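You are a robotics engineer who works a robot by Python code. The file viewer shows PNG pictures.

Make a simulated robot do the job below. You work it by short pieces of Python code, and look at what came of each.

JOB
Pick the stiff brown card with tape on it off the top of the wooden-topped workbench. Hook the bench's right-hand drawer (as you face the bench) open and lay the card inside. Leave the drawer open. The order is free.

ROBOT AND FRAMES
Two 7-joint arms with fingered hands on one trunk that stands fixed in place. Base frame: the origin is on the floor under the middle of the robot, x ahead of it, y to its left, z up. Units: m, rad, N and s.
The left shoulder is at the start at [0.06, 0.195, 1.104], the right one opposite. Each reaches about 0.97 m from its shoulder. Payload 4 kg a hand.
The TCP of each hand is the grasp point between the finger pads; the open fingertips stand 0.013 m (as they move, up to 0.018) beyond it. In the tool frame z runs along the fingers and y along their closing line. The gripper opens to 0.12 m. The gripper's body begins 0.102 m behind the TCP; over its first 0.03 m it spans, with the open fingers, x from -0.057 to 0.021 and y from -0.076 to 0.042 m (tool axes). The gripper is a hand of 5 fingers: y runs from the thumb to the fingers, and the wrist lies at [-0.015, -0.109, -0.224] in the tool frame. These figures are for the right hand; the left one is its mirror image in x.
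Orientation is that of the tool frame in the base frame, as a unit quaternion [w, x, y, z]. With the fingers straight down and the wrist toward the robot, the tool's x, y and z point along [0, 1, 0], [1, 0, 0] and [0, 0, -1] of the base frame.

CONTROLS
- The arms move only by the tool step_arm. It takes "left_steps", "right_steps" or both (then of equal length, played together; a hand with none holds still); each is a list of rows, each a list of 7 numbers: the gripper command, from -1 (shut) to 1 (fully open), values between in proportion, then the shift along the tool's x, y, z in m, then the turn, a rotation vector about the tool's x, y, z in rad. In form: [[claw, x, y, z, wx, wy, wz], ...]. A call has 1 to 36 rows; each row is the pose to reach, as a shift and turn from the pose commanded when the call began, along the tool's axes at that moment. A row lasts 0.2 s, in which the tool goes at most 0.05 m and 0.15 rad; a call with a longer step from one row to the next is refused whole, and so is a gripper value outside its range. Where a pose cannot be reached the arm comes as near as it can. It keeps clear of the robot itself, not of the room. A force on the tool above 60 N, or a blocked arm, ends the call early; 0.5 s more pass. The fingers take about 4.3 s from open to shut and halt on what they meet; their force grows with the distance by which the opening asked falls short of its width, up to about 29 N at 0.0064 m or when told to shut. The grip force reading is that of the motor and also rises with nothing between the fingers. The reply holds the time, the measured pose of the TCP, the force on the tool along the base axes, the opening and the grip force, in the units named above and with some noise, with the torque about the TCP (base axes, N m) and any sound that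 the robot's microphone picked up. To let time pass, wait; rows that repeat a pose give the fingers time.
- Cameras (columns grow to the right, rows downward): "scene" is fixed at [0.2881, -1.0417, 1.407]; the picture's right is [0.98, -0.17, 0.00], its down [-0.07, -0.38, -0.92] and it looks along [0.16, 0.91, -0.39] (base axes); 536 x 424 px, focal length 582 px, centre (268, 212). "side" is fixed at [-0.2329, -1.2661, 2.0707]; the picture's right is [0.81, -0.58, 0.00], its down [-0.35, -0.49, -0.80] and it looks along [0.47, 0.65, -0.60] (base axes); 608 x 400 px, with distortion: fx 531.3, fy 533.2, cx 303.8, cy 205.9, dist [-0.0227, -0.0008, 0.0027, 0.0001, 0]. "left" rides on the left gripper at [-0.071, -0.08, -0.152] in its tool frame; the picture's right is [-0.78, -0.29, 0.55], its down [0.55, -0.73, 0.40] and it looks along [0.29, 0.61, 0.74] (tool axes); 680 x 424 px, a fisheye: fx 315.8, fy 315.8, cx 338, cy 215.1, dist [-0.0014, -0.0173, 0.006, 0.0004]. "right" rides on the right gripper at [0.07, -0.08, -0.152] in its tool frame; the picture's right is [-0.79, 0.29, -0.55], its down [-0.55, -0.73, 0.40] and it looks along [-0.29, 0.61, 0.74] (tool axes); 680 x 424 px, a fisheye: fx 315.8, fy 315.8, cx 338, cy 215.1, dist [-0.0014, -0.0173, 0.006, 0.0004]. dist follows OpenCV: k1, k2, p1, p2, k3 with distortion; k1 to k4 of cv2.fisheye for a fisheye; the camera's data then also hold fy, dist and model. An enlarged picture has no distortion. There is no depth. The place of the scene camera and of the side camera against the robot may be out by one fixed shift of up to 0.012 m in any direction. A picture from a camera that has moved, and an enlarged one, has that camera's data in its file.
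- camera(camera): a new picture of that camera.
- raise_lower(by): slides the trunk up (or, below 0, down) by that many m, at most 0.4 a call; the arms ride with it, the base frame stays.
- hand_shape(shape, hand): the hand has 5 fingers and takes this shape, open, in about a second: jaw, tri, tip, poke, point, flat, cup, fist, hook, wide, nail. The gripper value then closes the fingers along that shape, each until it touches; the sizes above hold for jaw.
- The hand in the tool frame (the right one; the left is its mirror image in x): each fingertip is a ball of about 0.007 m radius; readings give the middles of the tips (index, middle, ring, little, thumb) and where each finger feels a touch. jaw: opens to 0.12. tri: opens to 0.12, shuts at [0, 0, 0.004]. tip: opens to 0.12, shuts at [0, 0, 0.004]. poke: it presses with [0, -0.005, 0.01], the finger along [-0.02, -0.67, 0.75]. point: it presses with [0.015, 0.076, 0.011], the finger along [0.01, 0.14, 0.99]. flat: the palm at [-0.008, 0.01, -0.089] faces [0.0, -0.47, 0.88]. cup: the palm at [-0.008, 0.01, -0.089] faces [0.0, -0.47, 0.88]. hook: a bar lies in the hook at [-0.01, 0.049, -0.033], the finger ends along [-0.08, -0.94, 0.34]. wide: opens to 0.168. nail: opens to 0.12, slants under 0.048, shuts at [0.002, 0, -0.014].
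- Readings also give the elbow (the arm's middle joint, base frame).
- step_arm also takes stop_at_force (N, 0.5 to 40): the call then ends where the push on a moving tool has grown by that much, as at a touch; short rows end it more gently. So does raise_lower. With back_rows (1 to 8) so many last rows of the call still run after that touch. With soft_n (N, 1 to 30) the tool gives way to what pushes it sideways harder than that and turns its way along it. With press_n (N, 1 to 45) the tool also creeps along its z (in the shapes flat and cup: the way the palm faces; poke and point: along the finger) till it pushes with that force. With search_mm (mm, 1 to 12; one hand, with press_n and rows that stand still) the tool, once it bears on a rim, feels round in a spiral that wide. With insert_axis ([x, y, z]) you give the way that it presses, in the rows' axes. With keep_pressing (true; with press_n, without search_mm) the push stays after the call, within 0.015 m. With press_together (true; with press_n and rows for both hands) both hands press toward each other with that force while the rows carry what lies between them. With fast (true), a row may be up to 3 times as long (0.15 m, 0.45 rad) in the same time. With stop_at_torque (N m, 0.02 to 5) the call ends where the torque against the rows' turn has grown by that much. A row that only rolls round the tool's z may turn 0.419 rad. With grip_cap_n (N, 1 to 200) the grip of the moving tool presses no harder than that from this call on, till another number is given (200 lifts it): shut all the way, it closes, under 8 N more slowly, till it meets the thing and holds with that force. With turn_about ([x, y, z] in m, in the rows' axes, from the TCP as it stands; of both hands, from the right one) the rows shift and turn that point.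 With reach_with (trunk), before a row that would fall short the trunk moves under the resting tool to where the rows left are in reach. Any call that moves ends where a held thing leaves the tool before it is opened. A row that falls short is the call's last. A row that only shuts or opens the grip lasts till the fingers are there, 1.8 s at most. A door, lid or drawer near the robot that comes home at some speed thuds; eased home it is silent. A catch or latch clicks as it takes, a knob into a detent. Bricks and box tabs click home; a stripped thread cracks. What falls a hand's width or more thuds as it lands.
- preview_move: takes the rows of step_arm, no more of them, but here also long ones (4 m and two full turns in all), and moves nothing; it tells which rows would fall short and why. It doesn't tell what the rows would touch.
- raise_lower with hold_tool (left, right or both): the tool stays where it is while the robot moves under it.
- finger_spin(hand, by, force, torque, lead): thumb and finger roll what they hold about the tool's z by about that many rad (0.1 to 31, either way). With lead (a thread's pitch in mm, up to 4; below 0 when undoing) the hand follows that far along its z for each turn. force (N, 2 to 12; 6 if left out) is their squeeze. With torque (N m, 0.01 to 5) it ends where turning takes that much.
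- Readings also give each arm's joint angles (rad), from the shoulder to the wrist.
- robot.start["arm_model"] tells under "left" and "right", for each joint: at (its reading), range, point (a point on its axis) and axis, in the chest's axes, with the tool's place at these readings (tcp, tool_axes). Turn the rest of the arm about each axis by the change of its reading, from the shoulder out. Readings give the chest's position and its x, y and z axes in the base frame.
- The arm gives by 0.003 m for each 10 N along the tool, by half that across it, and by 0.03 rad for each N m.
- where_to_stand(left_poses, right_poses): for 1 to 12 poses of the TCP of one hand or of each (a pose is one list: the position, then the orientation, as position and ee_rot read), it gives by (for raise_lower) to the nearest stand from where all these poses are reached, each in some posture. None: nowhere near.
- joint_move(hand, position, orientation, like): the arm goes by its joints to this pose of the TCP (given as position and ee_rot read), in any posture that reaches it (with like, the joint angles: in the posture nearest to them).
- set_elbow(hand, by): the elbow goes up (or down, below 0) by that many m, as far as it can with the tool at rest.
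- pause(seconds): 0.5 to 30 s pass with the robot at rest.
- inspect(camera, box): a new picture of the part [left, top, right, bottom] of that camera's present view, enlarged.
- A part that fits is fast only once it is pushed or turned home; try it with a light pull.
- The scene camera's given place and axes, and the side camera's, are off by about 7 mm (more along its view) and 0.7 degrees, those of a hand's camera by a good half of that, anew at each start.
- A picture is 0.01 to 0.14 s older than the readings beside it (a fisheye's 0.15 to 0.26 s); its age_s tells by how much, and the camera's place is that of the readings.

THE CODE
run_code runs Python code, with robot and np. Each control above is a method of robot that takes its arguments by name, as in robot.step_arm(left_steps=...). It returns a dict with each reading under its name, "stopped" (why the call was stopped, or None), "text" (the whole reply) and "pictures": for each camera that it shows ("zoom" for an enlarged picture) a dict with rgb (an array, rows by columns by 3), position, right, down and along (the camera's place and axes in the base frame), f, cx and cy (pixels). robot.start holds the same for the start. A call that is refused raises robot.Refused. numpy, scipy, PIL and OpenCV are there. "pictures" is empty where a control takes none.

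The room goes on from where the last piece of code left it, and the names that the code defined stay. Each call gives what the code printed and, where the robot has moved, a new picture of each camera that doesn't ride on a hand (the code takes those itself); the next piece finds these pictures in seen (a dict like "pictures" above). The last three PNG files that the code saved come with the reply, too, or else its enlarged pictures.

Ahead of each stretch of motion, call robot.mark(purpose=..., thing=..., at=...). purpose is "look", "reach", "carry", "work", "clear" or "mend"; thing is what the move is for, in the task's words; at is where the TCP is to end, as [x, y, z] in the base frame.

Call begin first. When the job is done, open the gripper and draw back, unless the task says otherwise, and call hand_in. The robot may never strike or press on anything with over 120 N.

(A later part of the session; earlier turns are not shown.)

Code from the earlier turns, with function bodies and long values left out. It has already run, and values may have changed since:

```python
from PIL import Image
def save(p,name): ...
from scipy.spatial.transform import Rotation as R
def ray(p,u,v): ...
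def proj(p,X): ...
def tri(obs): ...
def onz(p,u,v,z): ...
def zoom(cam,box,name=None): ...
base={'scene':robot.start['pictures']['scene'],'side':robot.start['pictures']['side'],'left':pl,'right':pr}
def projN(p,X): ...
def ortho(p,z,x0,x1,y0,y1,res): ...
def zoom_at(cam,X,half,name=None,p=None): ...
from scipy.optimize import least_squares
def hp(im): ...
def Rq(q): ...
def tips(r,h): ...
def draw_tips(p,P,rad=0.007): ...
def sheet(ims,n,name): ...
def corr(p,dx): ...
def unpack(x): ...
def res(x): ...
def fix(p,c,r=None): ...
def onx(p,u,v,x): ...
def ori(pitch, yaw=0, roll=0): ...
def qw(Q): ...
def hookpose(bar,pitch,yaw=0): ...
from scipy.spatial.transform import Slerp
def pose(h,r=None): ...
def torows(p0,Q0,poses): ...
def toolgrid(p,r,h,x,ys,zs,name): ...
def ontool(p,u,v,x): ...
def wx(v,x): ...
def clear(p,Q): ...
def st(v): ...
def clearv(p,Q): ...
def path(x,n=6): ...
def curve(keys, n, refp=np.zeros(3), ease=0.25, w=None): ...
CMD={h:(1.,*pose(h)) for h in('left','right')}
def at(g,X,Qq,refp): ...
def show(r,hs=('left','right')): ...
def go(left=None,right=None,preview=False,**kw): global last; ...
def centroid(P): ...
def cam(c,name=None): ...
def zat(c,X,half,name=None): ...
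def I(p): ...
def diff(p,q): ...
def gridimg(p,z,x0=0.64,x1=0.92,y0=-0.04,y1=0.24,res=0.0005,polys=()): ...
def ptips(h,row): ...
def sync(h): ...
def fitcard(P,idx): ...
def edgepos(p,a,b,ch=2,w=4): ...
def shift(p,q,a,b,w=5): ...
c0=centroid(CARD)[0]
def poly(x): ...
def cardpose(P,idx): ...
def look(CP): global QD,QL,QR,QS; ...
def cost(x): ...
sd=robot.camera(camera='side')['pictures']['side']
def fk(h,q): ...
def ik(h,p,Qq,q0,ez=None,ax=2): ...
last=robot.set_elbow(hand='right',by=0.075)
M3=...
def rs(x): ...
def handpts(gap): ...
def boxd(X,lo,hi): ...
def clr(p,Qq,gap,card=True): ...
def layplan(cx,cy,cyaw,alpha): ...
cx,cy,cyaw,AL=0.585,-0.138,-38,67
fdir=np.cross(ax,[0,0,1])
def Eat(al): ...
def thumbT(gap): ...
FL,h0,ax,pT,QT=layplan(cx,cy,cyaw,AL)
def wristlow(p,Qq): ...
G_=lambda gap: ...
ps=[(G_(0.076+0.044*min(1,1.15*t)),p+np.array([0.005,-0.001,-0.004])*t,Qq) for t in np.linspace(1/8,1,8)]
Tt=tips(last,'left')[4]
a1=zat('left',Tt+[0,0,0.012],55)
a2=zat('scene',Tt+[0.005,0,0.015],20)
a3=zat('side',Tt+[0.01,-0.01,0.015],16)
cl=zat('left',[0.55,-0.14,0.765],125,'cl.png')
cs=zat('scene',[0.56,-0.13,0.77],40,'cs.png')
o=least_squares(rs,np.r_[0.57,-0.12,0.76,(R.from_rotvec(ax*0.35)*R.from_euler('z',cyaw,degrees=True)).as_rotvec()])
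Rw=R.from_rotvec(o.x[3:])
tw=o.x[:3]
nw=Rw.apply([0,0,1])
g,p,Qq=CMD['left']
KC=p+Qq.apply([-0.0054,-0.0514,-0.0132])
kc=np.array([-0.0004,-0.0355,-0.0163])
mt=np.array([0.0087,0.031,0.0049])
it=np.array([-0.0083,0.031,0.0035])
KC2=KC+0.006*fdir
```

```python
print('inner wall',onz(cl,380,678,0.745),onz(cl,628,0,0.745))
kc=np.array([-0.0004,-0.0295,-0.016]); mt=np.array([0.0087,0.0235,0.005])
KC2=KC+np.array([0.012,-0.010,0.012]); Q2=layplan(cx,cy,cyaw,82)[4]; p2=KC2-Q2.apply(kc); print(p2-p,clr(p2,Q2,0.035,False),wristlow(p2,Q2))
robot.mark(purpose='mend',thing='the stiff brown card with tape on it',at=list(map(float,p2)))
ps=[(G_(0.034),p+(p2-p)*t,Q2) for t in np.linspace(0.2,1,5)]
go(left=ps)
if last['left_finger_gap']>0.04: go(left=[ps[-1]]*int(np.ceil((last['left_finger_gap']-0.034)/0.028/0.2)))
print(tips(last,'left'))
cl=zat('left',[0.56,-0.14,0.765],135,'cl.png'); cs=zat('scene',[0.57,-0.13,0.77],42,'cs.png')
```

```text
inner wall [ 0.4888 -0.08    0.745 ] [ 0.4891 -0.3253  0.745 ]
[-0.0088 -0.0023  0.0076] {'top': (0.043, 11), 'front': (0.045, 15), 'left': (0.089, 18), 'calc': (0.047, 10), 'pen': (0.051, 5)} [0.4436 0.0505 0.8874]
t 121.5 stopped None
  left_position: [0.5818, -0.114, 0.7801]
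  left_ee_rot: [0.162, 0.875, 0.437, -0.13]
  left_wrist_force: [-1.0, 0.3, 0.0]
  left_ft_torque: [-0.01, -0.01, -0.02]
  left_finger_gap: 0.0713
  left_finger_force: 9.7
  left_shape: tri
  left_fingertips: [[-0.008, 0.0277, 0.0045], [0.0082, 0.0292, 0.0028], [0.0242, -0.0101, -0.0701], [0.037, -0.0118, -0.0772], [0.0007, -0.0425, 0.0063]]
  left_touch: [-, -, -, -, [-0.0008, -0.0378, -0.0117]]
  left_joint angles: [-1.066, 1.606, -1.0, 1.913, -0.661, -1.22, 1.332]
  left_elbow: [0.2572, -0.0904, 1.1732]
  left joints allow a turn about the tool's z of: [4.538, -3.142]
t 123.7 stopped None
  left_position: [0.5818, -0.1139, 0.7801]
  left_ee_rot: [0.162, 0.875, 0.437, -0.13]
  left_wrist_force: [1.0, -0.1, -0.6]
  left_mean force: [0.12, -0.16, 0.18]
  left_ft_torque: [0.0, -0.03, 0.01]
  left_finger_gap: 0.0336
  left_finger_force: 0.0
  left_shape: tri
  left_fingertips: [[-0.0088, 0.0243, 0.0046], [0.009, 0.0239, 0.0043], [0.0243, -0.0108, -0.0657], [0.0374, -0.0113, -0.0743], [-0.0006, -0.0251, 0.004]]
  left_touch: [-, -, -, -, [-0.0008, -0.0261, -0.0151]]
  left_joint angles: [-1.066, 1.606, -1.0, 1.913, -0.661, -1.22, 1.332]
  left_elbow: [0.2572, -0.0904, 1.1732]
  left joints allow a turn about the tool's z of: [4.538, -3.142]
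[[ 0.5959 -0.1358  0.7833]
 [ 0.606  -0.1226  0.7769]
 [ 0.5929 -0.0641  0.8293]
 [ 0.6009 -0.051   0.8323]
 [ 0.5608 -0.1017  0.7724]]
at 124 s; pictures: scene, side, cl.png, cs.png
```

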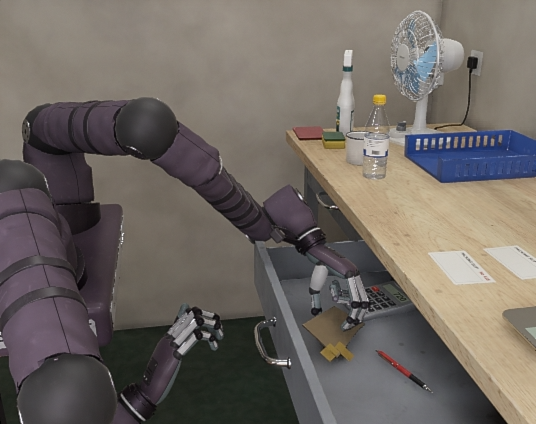

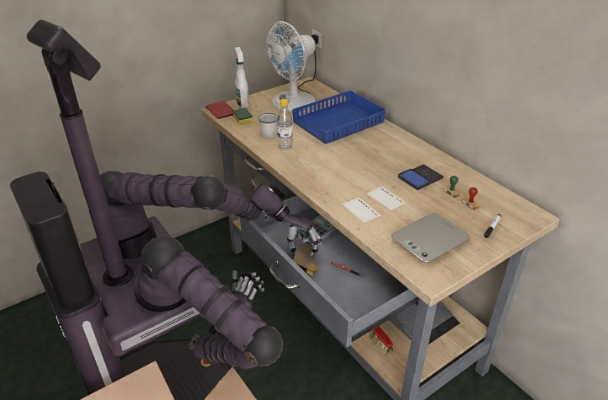

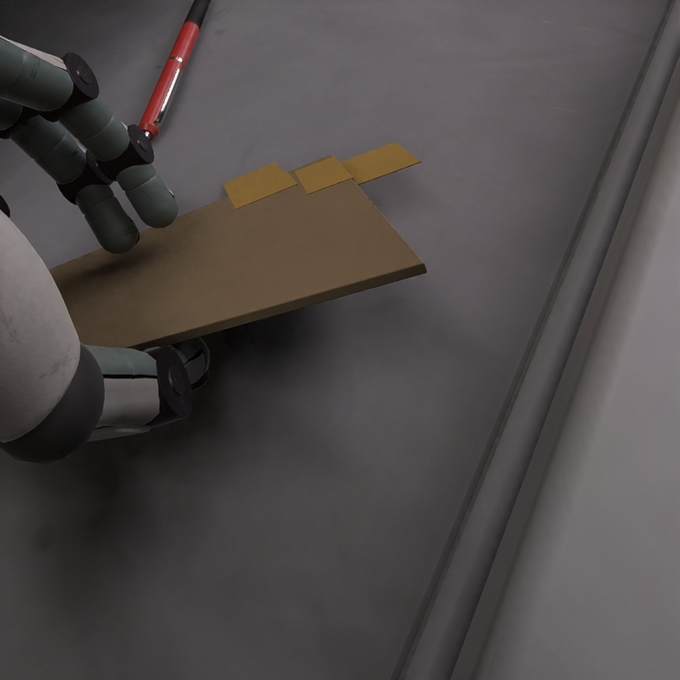

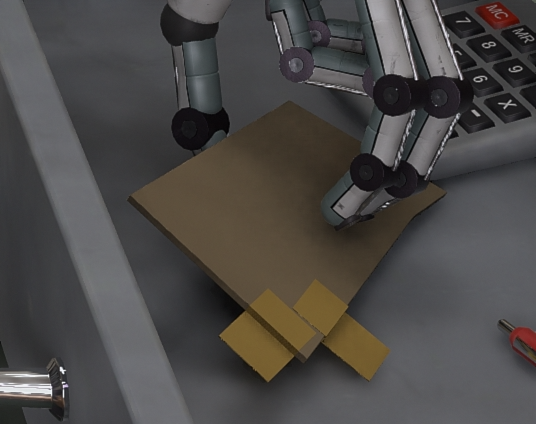

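```python
ob=[('D',cl,(426,269)),('C',cl,(333,155)),('F1b',cl,(275,163)),('F1a',cl,(223,185)),('F2',cl,(396,143)),('F2b',cl,(422,162)),('D',cs,(130,198)),('A',cs,(289,102)),('B',cs,(446,195)),('C',cs,(306,360)),('F1b',cs,(369,380)),('F1a',cs,(391,352)),('F2',cs,(268,381)),('F2b',cs,(219,337))]
o=least_squares(rs,o.x); print(np.std(o.fun))
Rw=R.from_rotvec(o.x[3:]); tw=o.x[:3]; nw=Rw.apply([0,0,1]); CW={k:(Rw.apply(v)+tw) for k,v in M3.items()}; print({k:v.round(3) for k,v in CW.items()},np.degrees(np.arccos(nw[2])))
g,p,Qq=CMD['left']; kc=np.array([-0.0008,-0.0261,-0.0151]); mt=np.array([0.009,0.0239,0.0043]); KC=p+Qq.apply(kc)
print('middle in card frame',Rw.inv().apply(p+Qq.apply(mt)-tw)+[*c0,0])
hx=CW['B']-CW['F1a']; hx/=np.linalg.norm(hx); rho=np.linalg.norm(np.cross(KC-CW['B'],hx)); a0=np.arcsin((KC[2]-0.746)/rho)
for dz in (0.004,0.008,0.01,0.012,0.014):
    a1_=np.arcsin((KC[2]-dz-0.746)/rho); Rn=R.from_rotvec(hx*(a1_-a0))
    for al in (82,84):
        Q2=layplan(cx,cy,cyaw,al)[4]
        print(dz,al,(Rn*Rw).inv().apply(Q2.apply(mt-kc))+Rw.inv().apply(KC-tw)+[*c0,0],wristlow(KC-[0,0,dz]-Q2.apply(kc),Q2)[2].round(3))
```

```text
0.42374596762818506
{'D': array([ 0.512, -0.143,  0.803]), 'A': array([ 0.597, -0.062,  0.784]), 'B': array([ 0.658, -0.085,  0.749]), 'N': array([ 0.637, -0.106,  0.753]), 'C': array([ 0.565, -0.197,  0.762]), 'F1a': array([ 0.604, -0.177,  0.747]), 'F1b': array([ 0.59 , -0.196,  0.749]), 'F2': array([ 0.548, -0.211,  0.765]), 'F2b': array([ 0.533, -0.196,  0.776])} 28.731805556378948
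middle in card frame [0.8416 0.1135 0.0142]
0.004 82 [0.8422 0.1136 0.0114] 0.883
0.004 84 [0.8426 0.1137 0.0096] 0.888
0.008 82 [0.8427 0.1137 0.0088] 0.879
0.008 84 [0.843  0.1138 0.0069] 0.884
0.01 82 [0.8429 0.1138 0.0075] 0.878
0.01 84 [0.8431 0.1138 0.0056] 0.882
0.012 82 [0.8431 0.1138 0.0061] 0.876
0.012 84 [0.8432 0.1139 0.0042] 0.88
0.014 82 [0.8432 0.1138 0.0048] 0.874
0.014 84 [0.8433 0.1139 0.0029] 0.878
at 124 s; pictures: none, as the robot has not moved
```

```python
Q3=layplan(cx,cy,cyaw,85)[4]; kc3=np.array([-0.0006,-0.032,-0.0155])
pa=p+[0,0,-0.014]; pb=pa+Qq.apply(kc3)-Q3.apply(kc3)
ps=[(G_(0.044),p+[0,0,-0.003],Qq),(G_(0.044),p+[0,0,-0.007],Qq),(G_(0.044),p+[0,0,-0.012],Qq),(G_(0.044),pb,Q3)]
go(left=ps)
print(tips(last,'left'))
cl=zat('left',[0.57,-0.14,0.76],135,'cl.png'); cs=zat('scene',[0.58,-0.13,0.765],42,'cs.png')
```

```text
t 125.0 stopped None
  left_position: [0.5828, -0.1137, 0.769]
  left_ee_rot: [0.146, 0.876, 0.438, -0.139]
  left_wrist_force: [-3.0, -0.4, 10.3]
  left_ft_torque: [-0.17, -0.37, -0.05]
  left_finger_gap: 0.0468
  left_finger_force: 10.3
  left_shape: tri
  left_fingertips: [[-0.0082, 0.0266, 0.0042], [0.0068, 0.029, 0.0048], [0.0237, -0.0105, -0.0679], [0.0365, -0.0115, -0.0753], [0.0002, -0.0309, 0.0029]]
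  left_touch: [-, [0.0123, 0.0268, 0.0117], -, -, [-0.0002, -0.0325, -0.0163]]
  left_joint angles: [-1.045, 1.614, -0.993, 1.878, -0.702, -1.192, 1.358]
  left_elbow: [0.2614, -0.0871, 1.1698]
  left joints allow a turn about the tool's z of: [4.887, -1.047]
[[ 0.5991 -0.1365  0.7718]
 [ 0.6096 -0.1272  0.766 ]
 [ 0.5959 -0.0648  0.8212]
 [ 0.6033 -0.0521  0.8231]
 [ 0.5576 -0.0969  0.7621]]
at 125 s; pictures: scene, side, cl.png, cs.png
```

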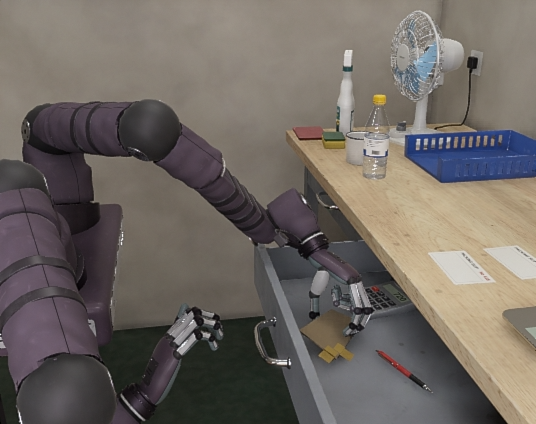

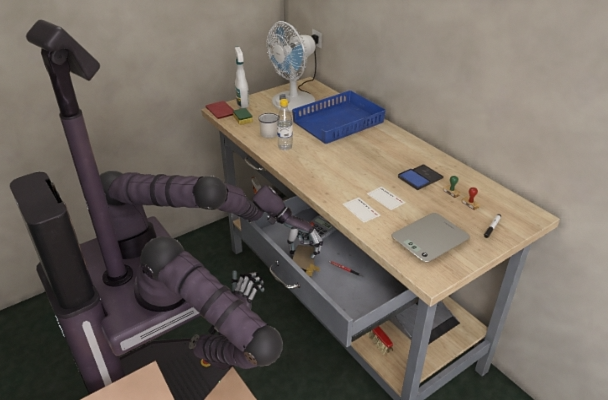

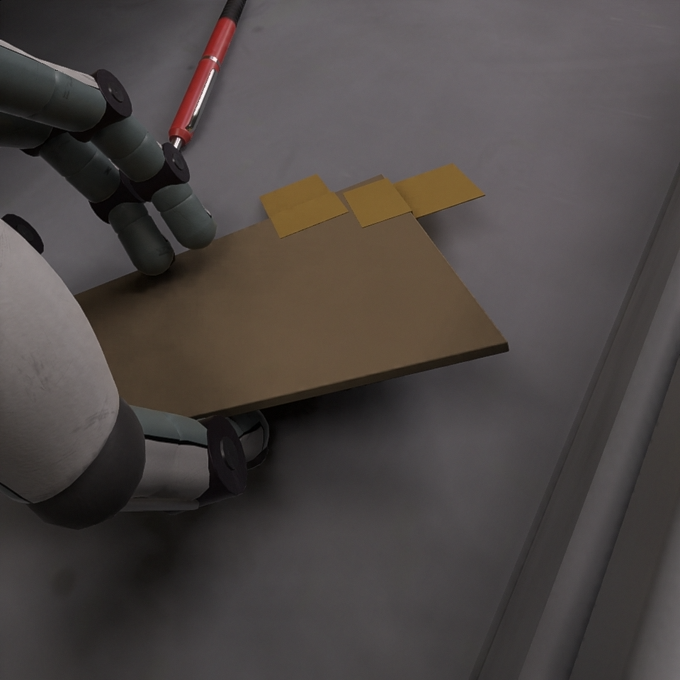

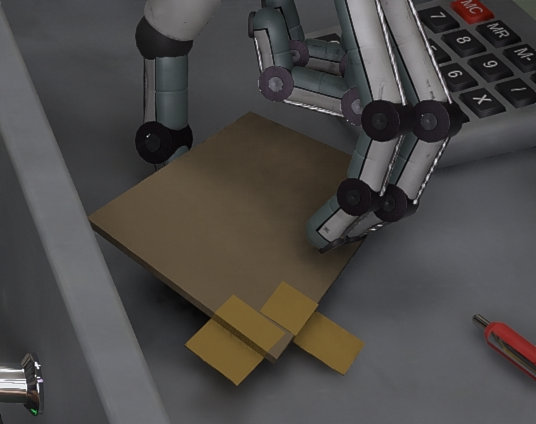

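```python
g,p,Qq=CMD['left']
ps=[(G_(0.08),p-fdir*0.013*t+[0,0,0.001*t],Qq) for t in np.linspace(0.2,1,5)]
go(left=ps)
print(tips(last,'left'))
cl=zat('left',[0.57,-0.14,0.76],135,'cl.png'); cs=zat('scene',[0.58,-0.13,0.765],42,'cs.png')
```

```text
t 126.8 stopped None
  left_position: [0.5732, -0.1047, 0.7657]
  left_ee_rot: [0.137, 0.875, 0.441, -0.143]
  left_wrist_force: [-0.3, 0.0, 0.4]
  left_ft_torque: [0.01, 0.03, 0.02]
  left_finger_gap: 0.0814
  left_finger_force: 0.1
  left_shape: tri
  left_fingertips: [[-0.0087, 0.0475, 0.0058], [0.0089, 0.0457, 0.0055], [0.0241, -0.0094, -0.0658], [0.0365, -0.0111, -0.0732], [-0.0005, -0.0485, 0.0036]]
  left_touch: [-, -, -, -, [0.0023, -0.0494, -0.0028]]
  left_joint angles: [-1.063, 1.621, -0.998, 1.92, -0.698, -1.211, 1.356]
  left_elbow: [0.2588, -0.0915, 1.1659]
  left joints allow a turn about the tool's z of: [4.887, -3.142]
[[ 0.606  -0.1404  0.769 ]
 [ 0.6146 -0.1264  0.7625]
 [ 0.5878 -0.0576  0.8163]
 [ 0.5945 -0.0448  0.8183]
 [ 0.5331 -0.0786  0.7571]]
at 127 s; pictures: scene, side, cl.png, cs.png
```

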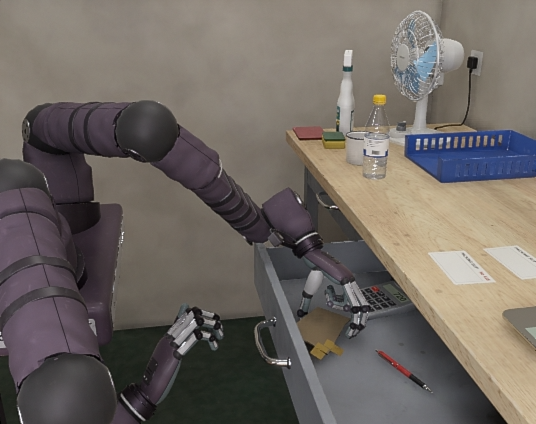

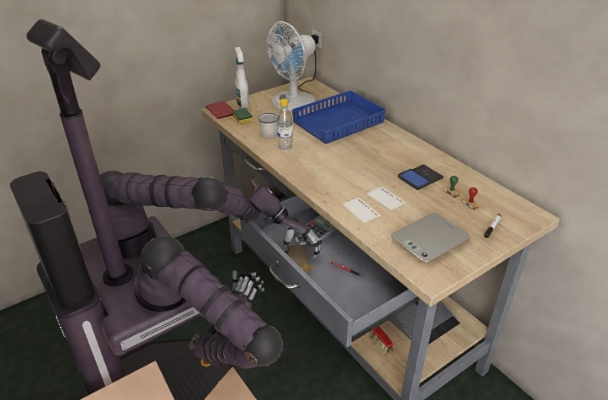

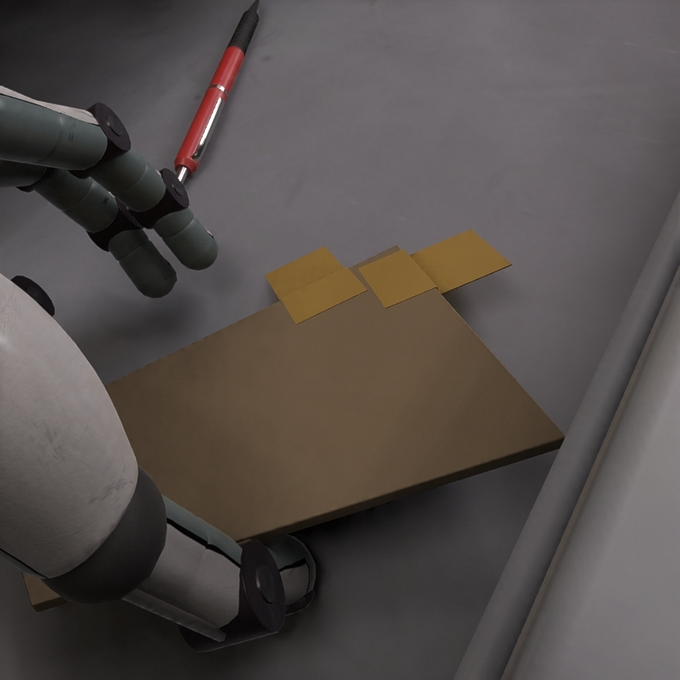

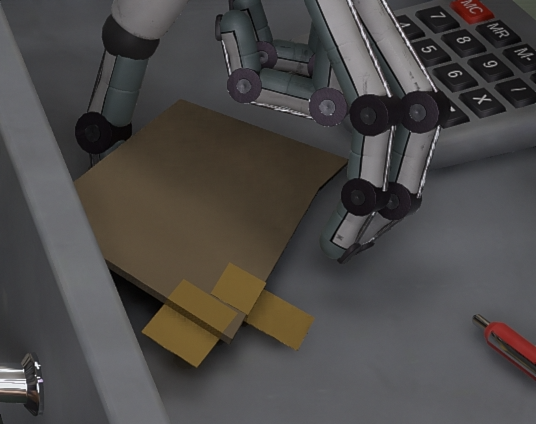

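```python
ob=[('C',cl,(397,247)),('F1b',cl,(324,247)),('F1a',cl,(264,273)),('F2',cl,(471,229)),('F2b',cl,(512,265)),('A',cl,(35,608)),('A',cs,(182,100)),('C',cs,(230,342)),('F1b',cs,(298,350)),('F1a',cs,(315,318)),('F2',cs,(197,368)),('F2b',cs,(141,332))]
def fitnow():
    global o,Rw,tw,CW
    o=least_squares(rs,o.x); Rw=R.from_rotvec(o.x[3:]); tw=o.x[:3]; CW={k:(Rw.apply(v)+tw) for k,v in M3.items()}
    print(np.std(o.fun),{k:v.round(3) for k,v in CW.items()},np.degrees(np.arccos(Rw.apply([0,0,1])[2])))
fitnow()
g,p,Qq=CMD['left']; kc=np.array([-0.002,-0.045,-0.0148]); KC=p+Qq.apply(kc); print(KC,Rw.inv().apply(KC-tw))
Tt=tips(last,'left')[4]
a1=zat('left',Tt+[0,0,0.012],45); a2=zat('scene',Tt+[0.005,0,0.015],20); a3=zat('side',Tt+[0.01,-0.01,0.015],16)
sheet([I(a2),I(a3),I(a1)],2,'s.png')
```

```text
0.772386937994373 {'D': array([ 0.49 , -0.128,  0.785]), 'A': array([ 0.57 , -0.04 ,  0.772]), 'B': array([ 0.637, -0.058,  0.749]), 'N': array([ 0.617, -0.081,  0.751]), 'C': array([ 0.553, -0.178,  0.757]), 'F1a': array([ 0.592, -0.156,  0.747]), 'F1b': array([ 0.58 , -0.175,  0.748]), 'F2': array([ 0.536, -0.193,  0.759]), 'F2b': array([ 0.519, -0.18 ,  0.766])} 19.046405245119356
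[ 0.5358 -0.0764  0.7745] [-0.0364  0.0109 -0.0011]
at 127 s; pictures: s.png
```

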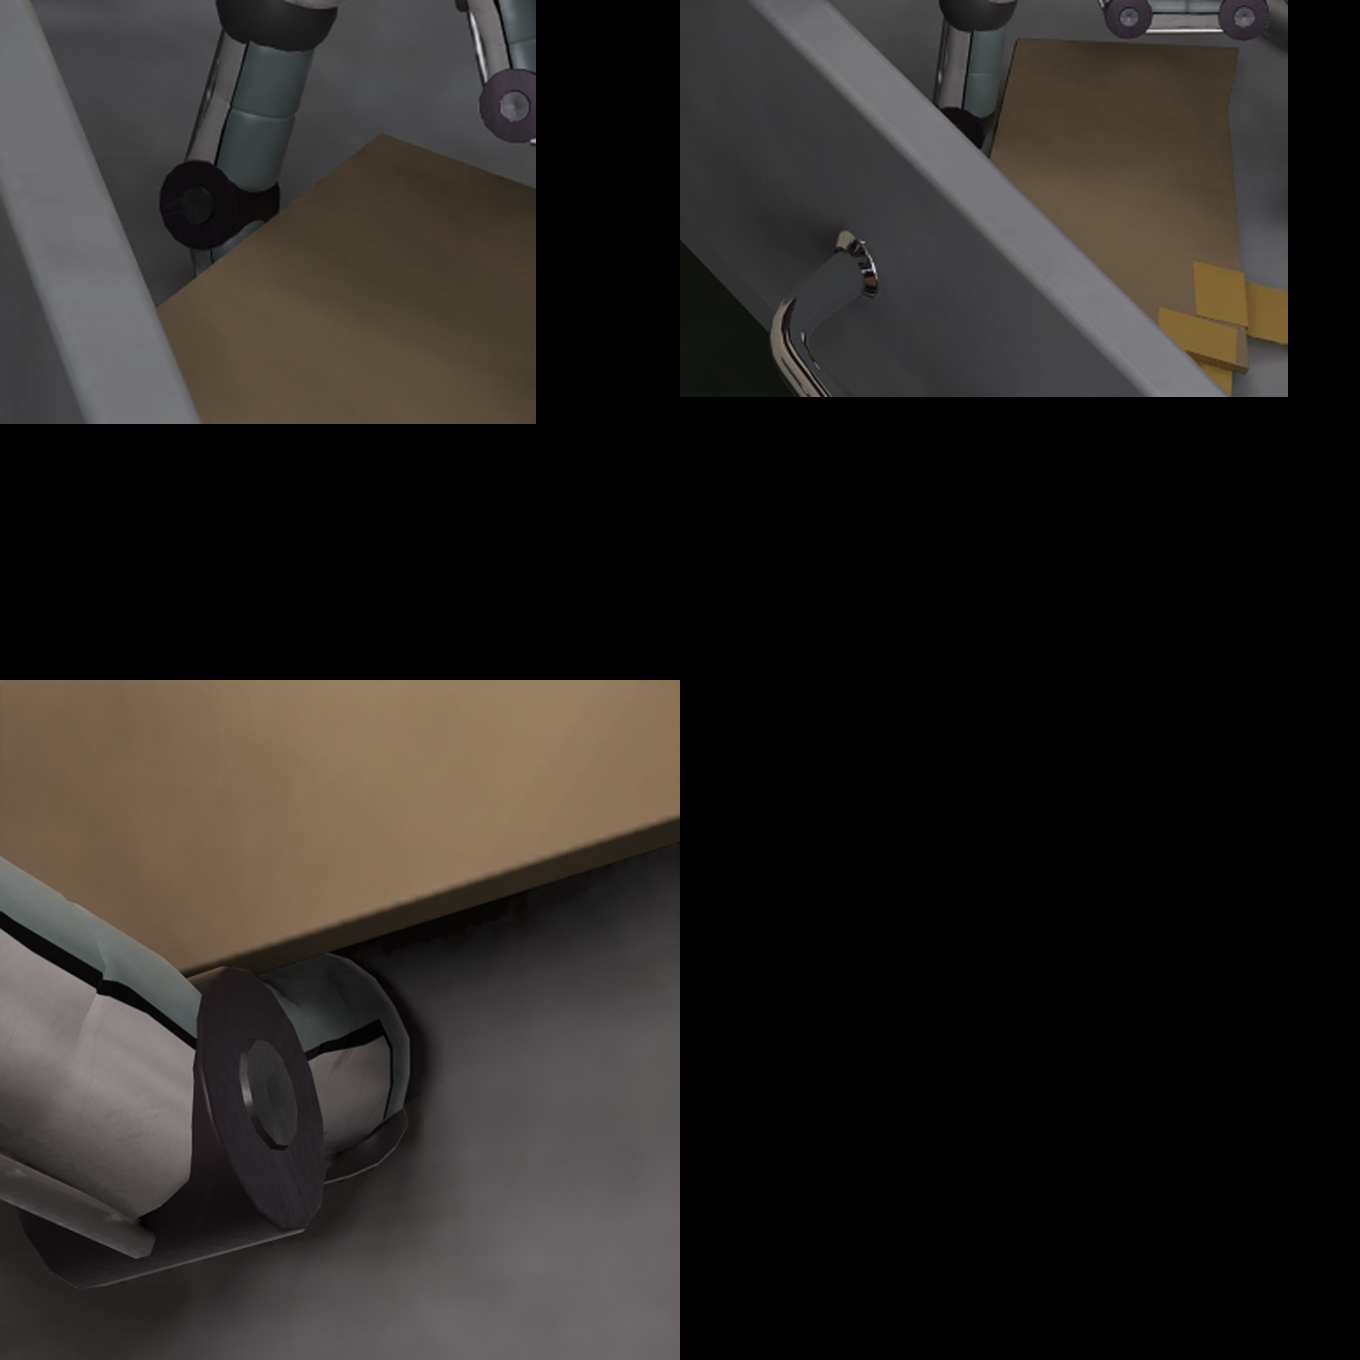

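```python
from scipy.optimize import minimize_scalar
def drag(dv,n=20):
    Pn={k:v[:2].copy() for k,v in CW.items()}; Pn['G']=tw[:2].copy(); K=KC[:2].copy()
    w=np.linalg.solve(np.array([[*K,1],[*Pn['B'],1],[*Pn['F1a'],1]]).T,[*Pn['G'],1]); d=np.array(dv[:2])/n
    for _ in range(n):
        f=lambda a:sum(wi*np.linalg.norm(d+a*np.array([-(Pn[k]-K)[1],(Pn[k]-K)[0]])) for k,wi in(('B',w[1]),('F1a',w[2])))
        a=minimize_scalar(f,bounds=(-.1,.1),method='bounded').x; M=np.array([[np.cos(a),-np.sin(a)],[np.sin(a),np.cos(a)]])
        Pn={k:M@(v-K)+K+d for k,v in Pn.items()}; K=K+d
    return Pn,K,w
for dv in ((0.004,-0.01),(0.008,-0.02),(0.012,-0.028),(0.005,-0.035)):
    Pn,K,w=drag(dv); v=(Pn['F1a']*.65+Pn['F1b']*.35)-K
    print(dv,w,{k:Pn[k].round(3) for k in('D','B','F1a','F1b')},np.degrees(np.arctan2(v[1],v[0])),np.linalg.norm(v))
mt=np.array([0.0089,0.0457,0.0055]); v=p+Qq.apply(mt)-KC; print(np.degrees(np.arctan2(v[1],v[0])),np.linalg.norm(v[:2]))
KC2=KC+[0.008,-0.02,0.005]; Q2=R.from_euler('z',-26,degrees=True)*Qq; p2=KC2-Q2.apply(kc)
print(p2+Q2.apply(mt),clr(p2,Q2,0.08,False),wristlow(p2,Q2)); go(left=[(g,p2,Q2)],preview=True)
```

```text
(0.004, -0.01) [0.6001 0.0491 0.3508] {'D': array([ 0.496, -0.14 ]), 'B': array([ 0.64 , -0.064]), 'F1a': array([ 0.6  , -0.163]), 'F1b': array([ 0.588, -0.183])} -56.35096575684869 0.10051399074180041
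(0.008, -0.02) [0.6001 0.0491 0.3508] {'D': array([ 0.503, -0.152]), 'B': array([ 0.643, -0.069]), 'F1a': array([ 0.607, -0.17 ]), 'F1b': array([ 0.596, -0.191])} -53.58286081082667 0.1005139907418003
(0.012, -0.028) [0.6001 0.0491 0.3508] {'D': array([ 0.509, -0.161]), 'B': array([ 0.646, -0.074]), 'F1a': array([ 0.614, -0.176]), 'F1b': array([ 0.604, -0.197])} -51.56321343870141 0.10051399074180058
(0.005, -0.035) [0.6001 0.0491 0.3508] {'D': array([ 0.509, -0.172]), 'B': array([ 0.634, -0.07 ]), 'F1a': array([ 0.614, -0.175]), 'F1b': array([ 0.607, -0.197])} -45.072348023474206 0.10051399074180044
-33.504254864190806 0.09276230217359312
[ 0.5909 -0.1764  0.7671] {'top': (0.045, 11), 'front': (0.046, 0), 'left': (0.101, 18), 'calc': (0.061, 10), 'pen': (0.048, 5)} [0.5099 0.0612 0.8901]
every row is in reach
left fingertips at the last pose, as now bent (base frame): [[0.577, -0.184, 0.775], [0.592, -0.177, 0.768], [0.596, -0.102, 0.821], [0.609, -0.094, 0.823], [0.539, -0.099, 0.761]]
at 127 s; pictures: scene, side
```

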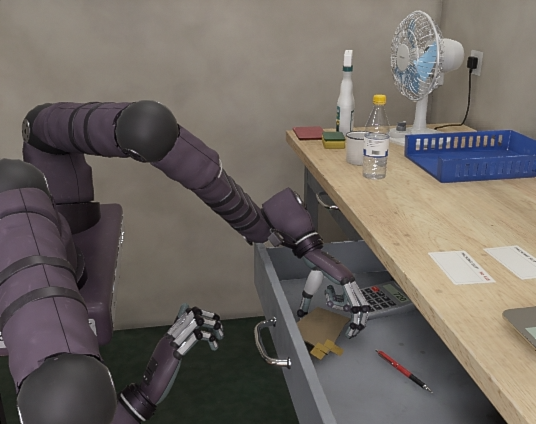

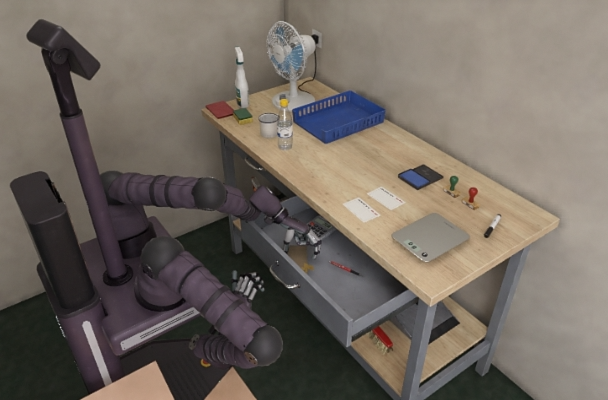

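```python
KC2=KC+[0.005,-0.035,0.004]; Q2=R.from_euler('z',-13,degrees=True)*Qq; p2=KC2-Q2.apply(kc)
robot.mark(purpose='mend',thing='the stiff brown card with tape on it',at=list(map(float,p2)))
ps=curve([CMD['left'],(g,p+[0.0005,-0.003,0.003],Qq),(g,p2,Q2)],7,kc)
ps=[(G_(0.086),a_,b_) for _,a_,b_ in ps]
go(left=ps)
print(tips(last,'left'))
cl=zat('left',[0.57,-0.15,0.76],135,'cl.png'); cs=zat('scene',[0.58,-0.14,0.765],42,'cs.png')
```

```text
t 129.0 stopped None
  left_position: [0.5693, -0.1472, 0.7694]
  left_ee_rot: [0.118, 0.919, 0.341, -0.16]
  left_wrist_force: [-0.5, 0.6, -0.6]
  left_ft_torque: [0.0, 0.0, 0.01]
  left_finger_gap: 0.0854
  left_finger_force: 0.0
  left_shape: tri
  left_fingertips: [[-0.0087, 0.0499, 0.0048], [0.0093, 0.0505, 0.0048], [0.0241, -0.0094, -0.0658], [0.0365, -0.0111, -0.0732], [-0.0002, -0.0507, 0.0046]]
  left_touch: [-, -, -, -, [-0.0002, -0.0472, -0.0177]]
  left_joint angles: [-1.035, 1.634, -1.021, 1.777, -0.864, -1.267, 1.347]
  left_elbow: [0.2641, -0.0881, 1.1619]
  left joints allow a turn about the tool's z of: [1.92, -1.047]
[[ 0.5952 -0.1908  0.7736]
 [ 0.6085 -0.1806  0.7669]
 [ 0.5944 -0.1046  0.82  ]
 [ 0.6037 -0.0936  0.822 ]
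 [ 0.5345 -0.1113  0.7598]]
at 129 s; pictures: scene, side, cl.png, cs.png
```

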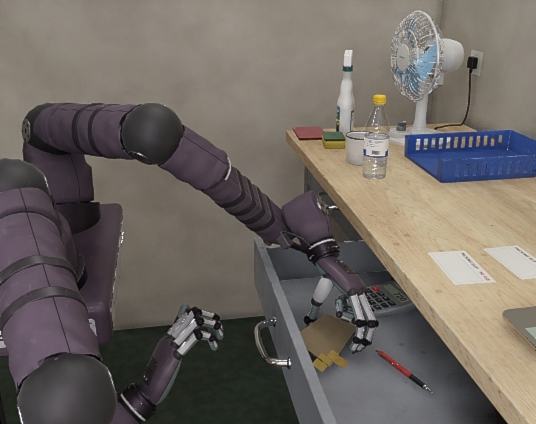

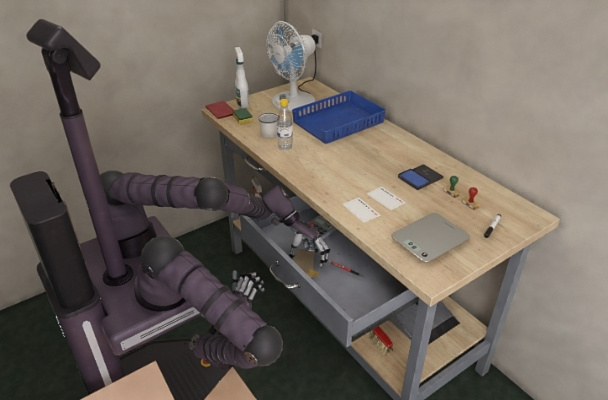

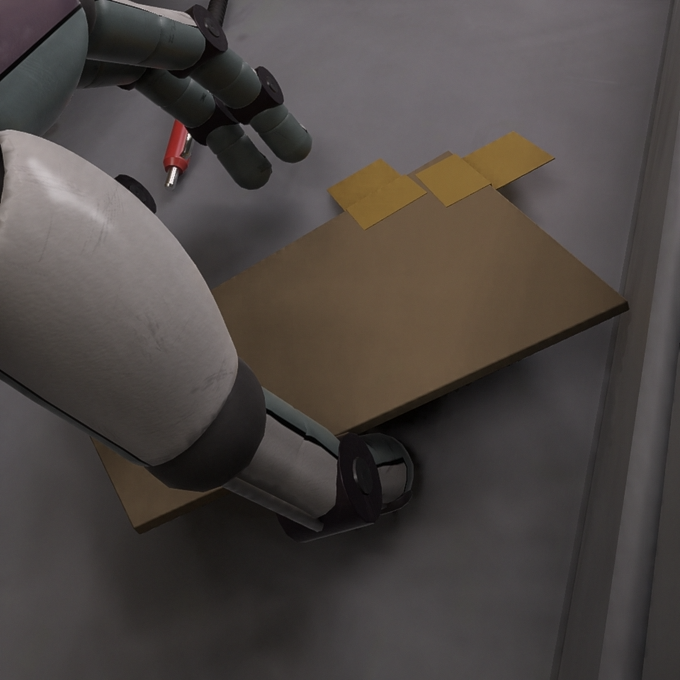

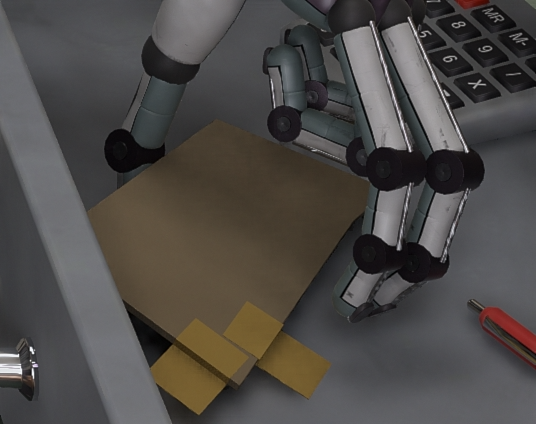

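```python
ob=[('D',cl,(628,306)),('C',cl,(448,151)),('F1b',cl,(380,159)),('F1a',cl,(327,190)),('F2',cl,(511,131)),('F2b',cl,(555,158)),('A',cl,(137,531)),('A',cs,(216,121)),('C',cs,(237,386)),('F1b',cs,(309,400)),('F1a',cs,(331,367)),('F2',cs,(199,414))]
fitnow(); print(Rw.as_euler('zyx',degrees=True))
g,p,Qq=CMD['left']; kc=np.array([-0.001,-0.0465,-0.0155]); KC=p+Qq.apply(kc); print(KC,Rw.inv().apply(KC-tw))
v=(CW['F1a']*.65+CW['F1b']*.35)-KC; print('flap',np.degrees(np.arctan2(v[1],v[0])),np.linalg.norm(v[:2]))
for t_ in last['left_fingertips'][:2]:
    v=p+Qq.apply(t_)-KC; print(np.degrees(np.arctan2(v[1],v[0])),np.linalg.norm(v[:2]))
```

```text
0.5851121467879449 {'D': array([ 0.49 , -0.16 ,  0.788]), 'A': array([ 0.576, -0.078,  0.778]), 'B': array([ 0.641, -0.102,  0.752]), 'N': array([ 0.619, -0.123,  0.755]), 'C': array([ 0.547, -0.214,  0.757]), 'F1a': array([ 0.588, -0.194,  0.747]), 'F1b': array([ 0.574, -0.213,  0.748]), 'F2': array([ 0.53 , -0.228,  0.759]), 'F2b': array([ 0.514, -0.213,  0.767])} 21.04985236554613
[-36.2079  17.39    12.0492]
[ 0.5406 -0.1095  0.7786] [-0.0363  0.0138 -0.002 ]
flap -65.01263691690001 0.10084232203981973
-56.63377831886486 0.0987004115755862
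-46.922003433629385 0.09898044385286651
at 129 s; pictures: none, as the robot has not moved
```

```python
mt=np.array([0.0093,0.0505,0.0048])
hd_=np.radians(-67); lat=np.array([-np.sin(hd_),np.cos(hd_),0])
def rot(yw,pt):
    Q2=R.from_rotvec(lat*np.radians(pt))*R.from_euler('z',yw,degrees=True)*Qq; return (g,KC-Q2.apply(kc),Q2)
ps=[rot(*a_) for a_ in ((-4,0),(-10,0.5),(-16,2),(-20,4))]; ps2=[rot(-20,a_) for a_ in (5.5,6.7,7.7)]
print(ps2[-1][1]+ps2[-1][2].apply(mt),clr(*ps2[-1][1:],0.086,False),wristlow(*ps2[-1][1:]))
q_=ik('left',*ps2[-1][1:],np.array(last['left_joint angles'])); print(fk('left',q_)[2][5:])
t=robot.preview_move(left_steps=torows(*CMD['left'][1:],ps+ps2))['text']; print(t)
if t.startswith('every'):
    robot.mark(purpose='mend',thing='the stiff brown card with tape on it',at=list(map(float,ps2[-1][1])))
    go(left=ps+ps2,stop_at_force=5)
    print(tips(last,'left'))
    cl=zat('left',[0.57,-0.17,0.76],135,'cl.png'); cs=zat('scene',[0.58,-0.17,0.765],42,'cs.png')
```

```text
[ 0.5785 -0.1983  0.754 ] {'top': (0.049, 15), 'front': (0.04, 0), 'left': (0.135, 19), 'calc': (0.078, 10), 'pen': (0.041, 9)} [0.5405 0.0374 0.9025]
[[ 0.6055 -0.0203  0.9664]
 [ 0.6013 -0.0663  0.9138]]
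every row is in reach
left fingertips at the last pose, as now bent (base frame): [[0.563, -0.204, 0.761], [0.578, -0.198, 0.754], [0.594, -0.128, 0.815], [0.607, -0.121, 0.817], [0.533, -0.107, 0.76]]
t 130.9 stopped None
  left_position: [0.554, -0.1539, 0.7641]
  left_ee_rot: [0.03, 0.964, 0.187, -0.189]
  left_wrist_force: [0.6, -1.0, 3.0]
  left_ft_torque: [-0.14, -0.05, 0.07]
  left_finger_gap: 0.0858
  left_finger_force: 0.0
  left_shape: tri
  left_fingertips: [[-0.0087, 0.0499, 0.0048], [0.0094, 0.0513, 0.0037], [0.0241, -0.0094, -0.0658], [0.0365, -0.0111, -0.0732], [-0.0002, -0.0507, 0.0046]]
  left_touch: [-, [0.0064, 0.05, 0.0124], -, -, -]
  left_joint angles: [-0.969, 1.688, -1.122, 1.557, -1.182, -1.408, 1.372]
  left_elbow: [0.2863, -0.0759, 1.1419]
  left joints allow a turn about the tool's z of: [1.047, -1.396]
[[ 0.5634 -0.2039  0.7623]
 [ 0.5798 -0.1987  0.7565]
 [ 0.5944 -0.1283  0.8162]
 [ 0.607  -0.1215  0.8184]
 [ 0.5334 -0.1075  0.7606]]
at 131 s; pictures: scene, side, cl.png, cs.png
```

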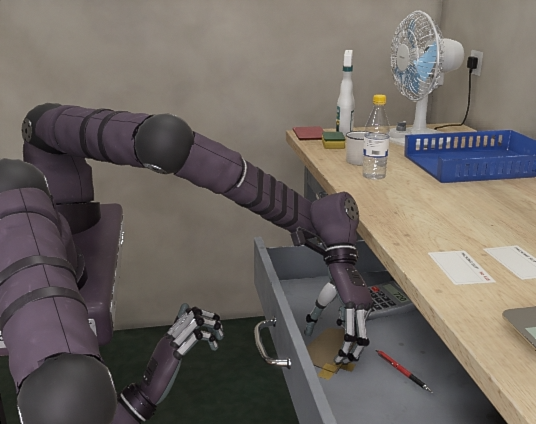

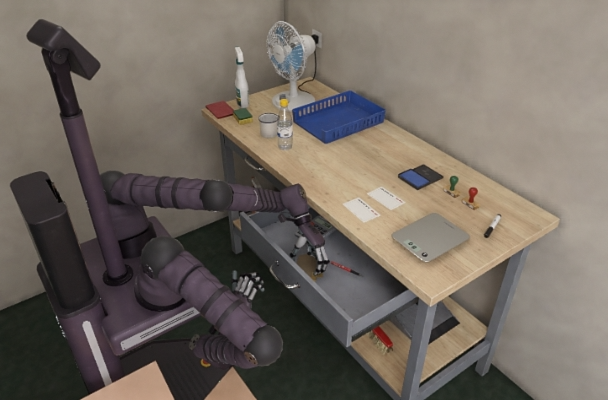

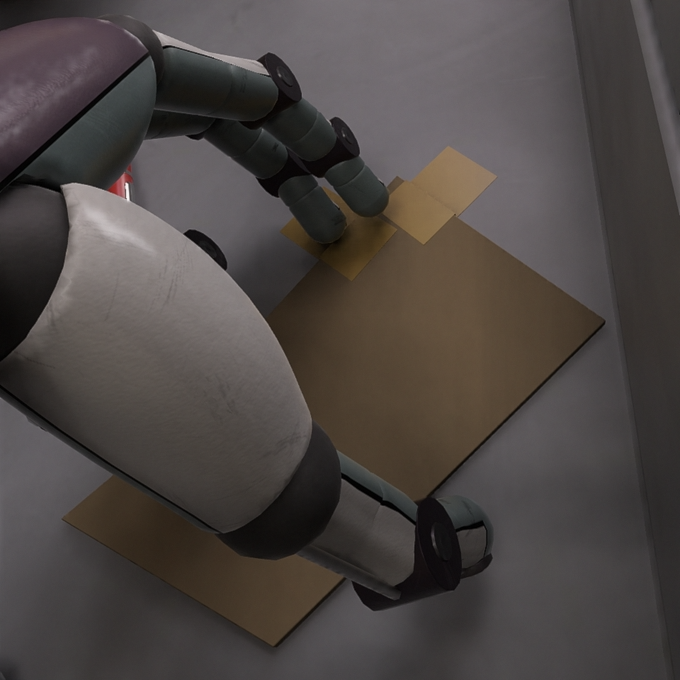

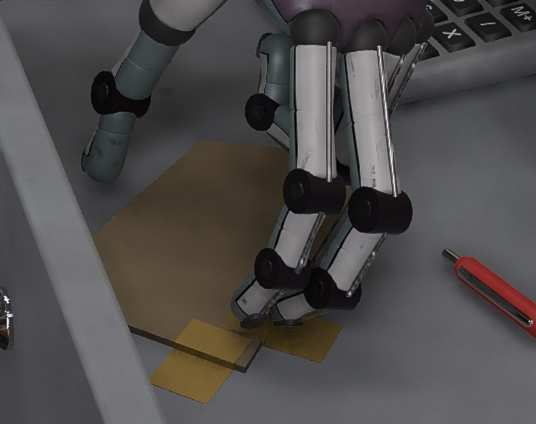

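```python
g,p,Qq=CMD['left']; Qf=ori(85,-35); SL=Slerp([0,1],R.concatenate([Qq,Qf])); pf=np.array([0.56,0.05,1.07])
keys=[CMD['left'],(0.6,p+[0.002,0,0.03],Qq),(1,p+[0.008,0.015,0.16],SL(0.25)),(1,pf,Qf)]
ps=curve(keys,14,ease=0.3,w=[1,2.6,5])
print(min((v[0],k) for g_,a_,b_ in ps for k,v in clr(a_,b_,0.12,False).items()))
t=robot.preview_move(left_steps=torows(*CMD['left'][1:],ps))['text']; print(t)
if t.startswith('every'):
    robot.mark(purpose='clear',thing='the stiff brown card with tape on it',at=list(map(float,pf)))
    go(left=ps)
    ds=zat('scene',[0.6,-0.1,0.77],95,'s.png'); dl=cam('left','l.png')
    s2=robot.camera(camera='side')['pictures']['side']; c2=robot.camera(camera='scene')['pictures']['scene']
    sheet([diff(s2,base['side']),diff(c2,base['scene'])],2,'d.png')
    show(last,['right'])
```

```text
(0.033, 'front')
every row is in reach
left fingertips at the last pose, as now bent (base frame): [[0.596, 0.014, 1.07], [0.607, 0.028, 1.071], [0.561, 0.079, 1.135], [0.567, 0.091, 1.142], [0.518, 0.079, 1.062]]
t 134.2 stopped None
  left_position: [0.5578, 0.0507, 1.0706]
  left_ee_rot: [0.04, 0.887, 0.461, 0.021]
  left_wrist_force: [0.0, -0.7, 0.5]
  left_ft_torque: [-0.01, -0.04, -0.04]
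  left_finger_gap: 0.1114
  left_finger_force: 0.1
  left_shape: tri
  left_fingertips: [[-0.0092, 0.0671, 0.0037], [0.008, 0.0672, 0.005], [0.0241, -0.0094, -0.0658], [0.0365, -0.0111, -0.0732], [0.0003, -0.067, 0.0007]]
  left_joint angles: [-1.368, 1.321, -1.796, 2.203, -1.375, -1.319, 1.496]
  left_elbow: [0.1639, -0.0765, 1.3055]
  left joints allow a turn about the tool's z of: [5.411, -0.873]
t 134.2 stopped None
  right_position: [0.3626, -0.1701, 0.7904]
  right_ee_rot: [0.46, 0.376, 0.64, 0.487]
  right_wrist_force: [0.7, -0.6, 0.0]
  right_ft_torque: [-0.02, 0.02, -0.02]
  right_finger_gap: 0.0398
  right_finger_force: 0.1
  right_shape: hook
  right_fingertips: [[0.0082, 0.0363, -0.0164], [-0.01, 0.0409, -0.0094], [-0.0283, 0.0353, -0.0151], [-0.0458, 0.0249, -0.0324], [0.0572, 0.0656, -0.0474]]
  right_joint angles: [1.258, 1.459, -0.023, 2.311, -2.011, -1.716, -1.213]
  right_elbow: [0.166, -0.513, 0.9901]
at 136 s; pictures: scene, side, s.png, l.png, d.png
```

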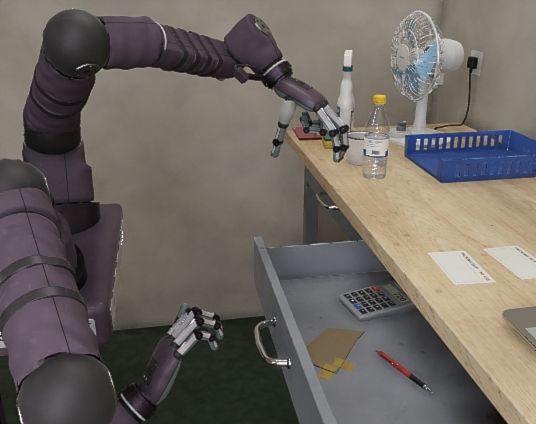

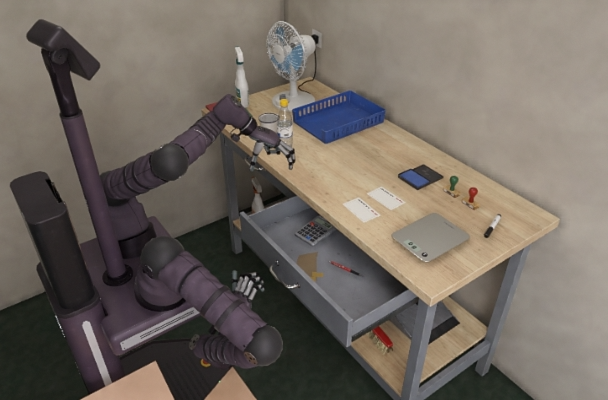

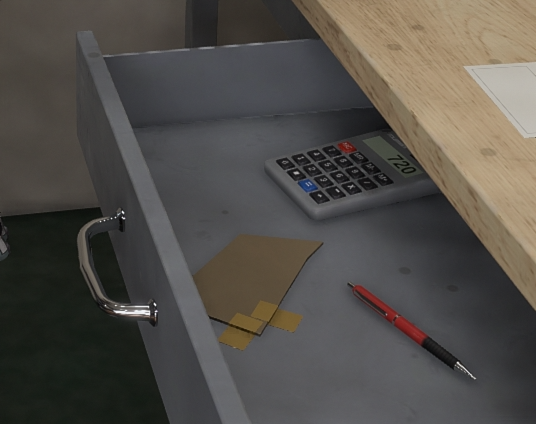

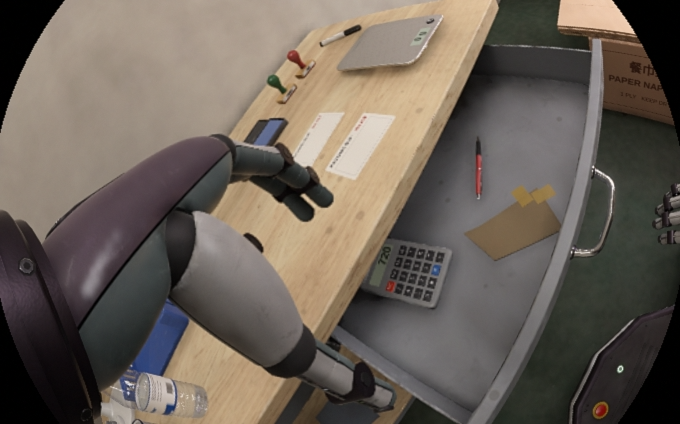

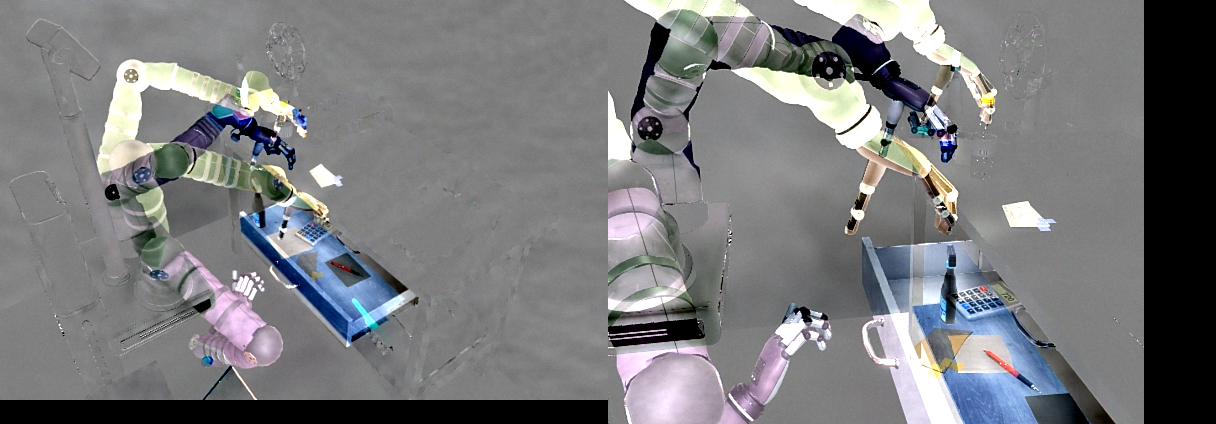

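```python
EE={'left edge':((226,374),(208,394)),'right edge':((237,374),(251,394)),'other carton':((160,369),(173,394))}
for nm,q in (('t82',sd),('now',s2)):
    print(nm,{k:round(shift(base['side'],q,*v,w=6),2) for k,v in EE.items()})
sheet([I(p).crop((190,350,270,400)).resize((560,350),Image.LANCZOS) for p in (base['side'],sd,s2)],3,'c.png')
print('drawer front',onz(ds,77,33,0.86),'card corners',[onz(ds,u,v,0.749).round(3) for u,v in ((242,235),(323,242),(260,333))],[onz(dl,u,v,0.749).round(3) for u,v in ((496,260),(464,234),(560,230))])
```

```text
t82 {'left edge': np.float64(-1.26), 'right edge': np.float64(-1.31), 'other carton': np.float64(-0.01)}
now {'left edge': np.float64(-1.25), 'right edge': np.float64(-1.33), 'other carton': np.float64(0.01)}
drawer front [0.4661 0.1279 0.86  ] card corners [array([ 0.58 , -0.085,  0.749]), array([ 0.648, -0.108,  0.749]), array([ 0.557, -0.221,  0.749])] [array([ 0.578, -0.085,  0.749]), array([ 0.647, -0.108,  0.749]), array([ 0.497, -0.163,  0.749])]
at 136 s; pictures: c.png
```

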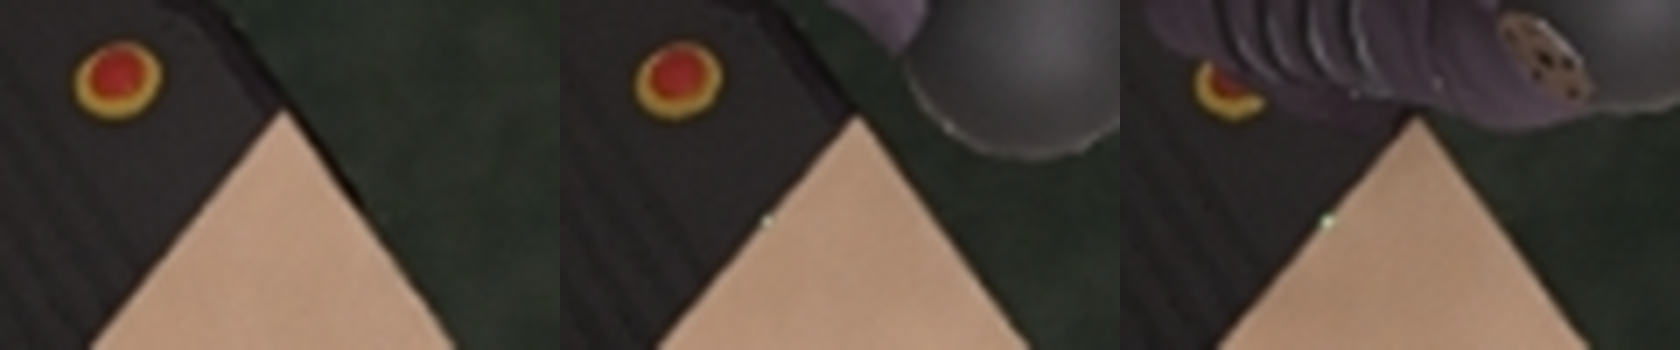

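Request:
hand_in()

```text
Handed in.
```

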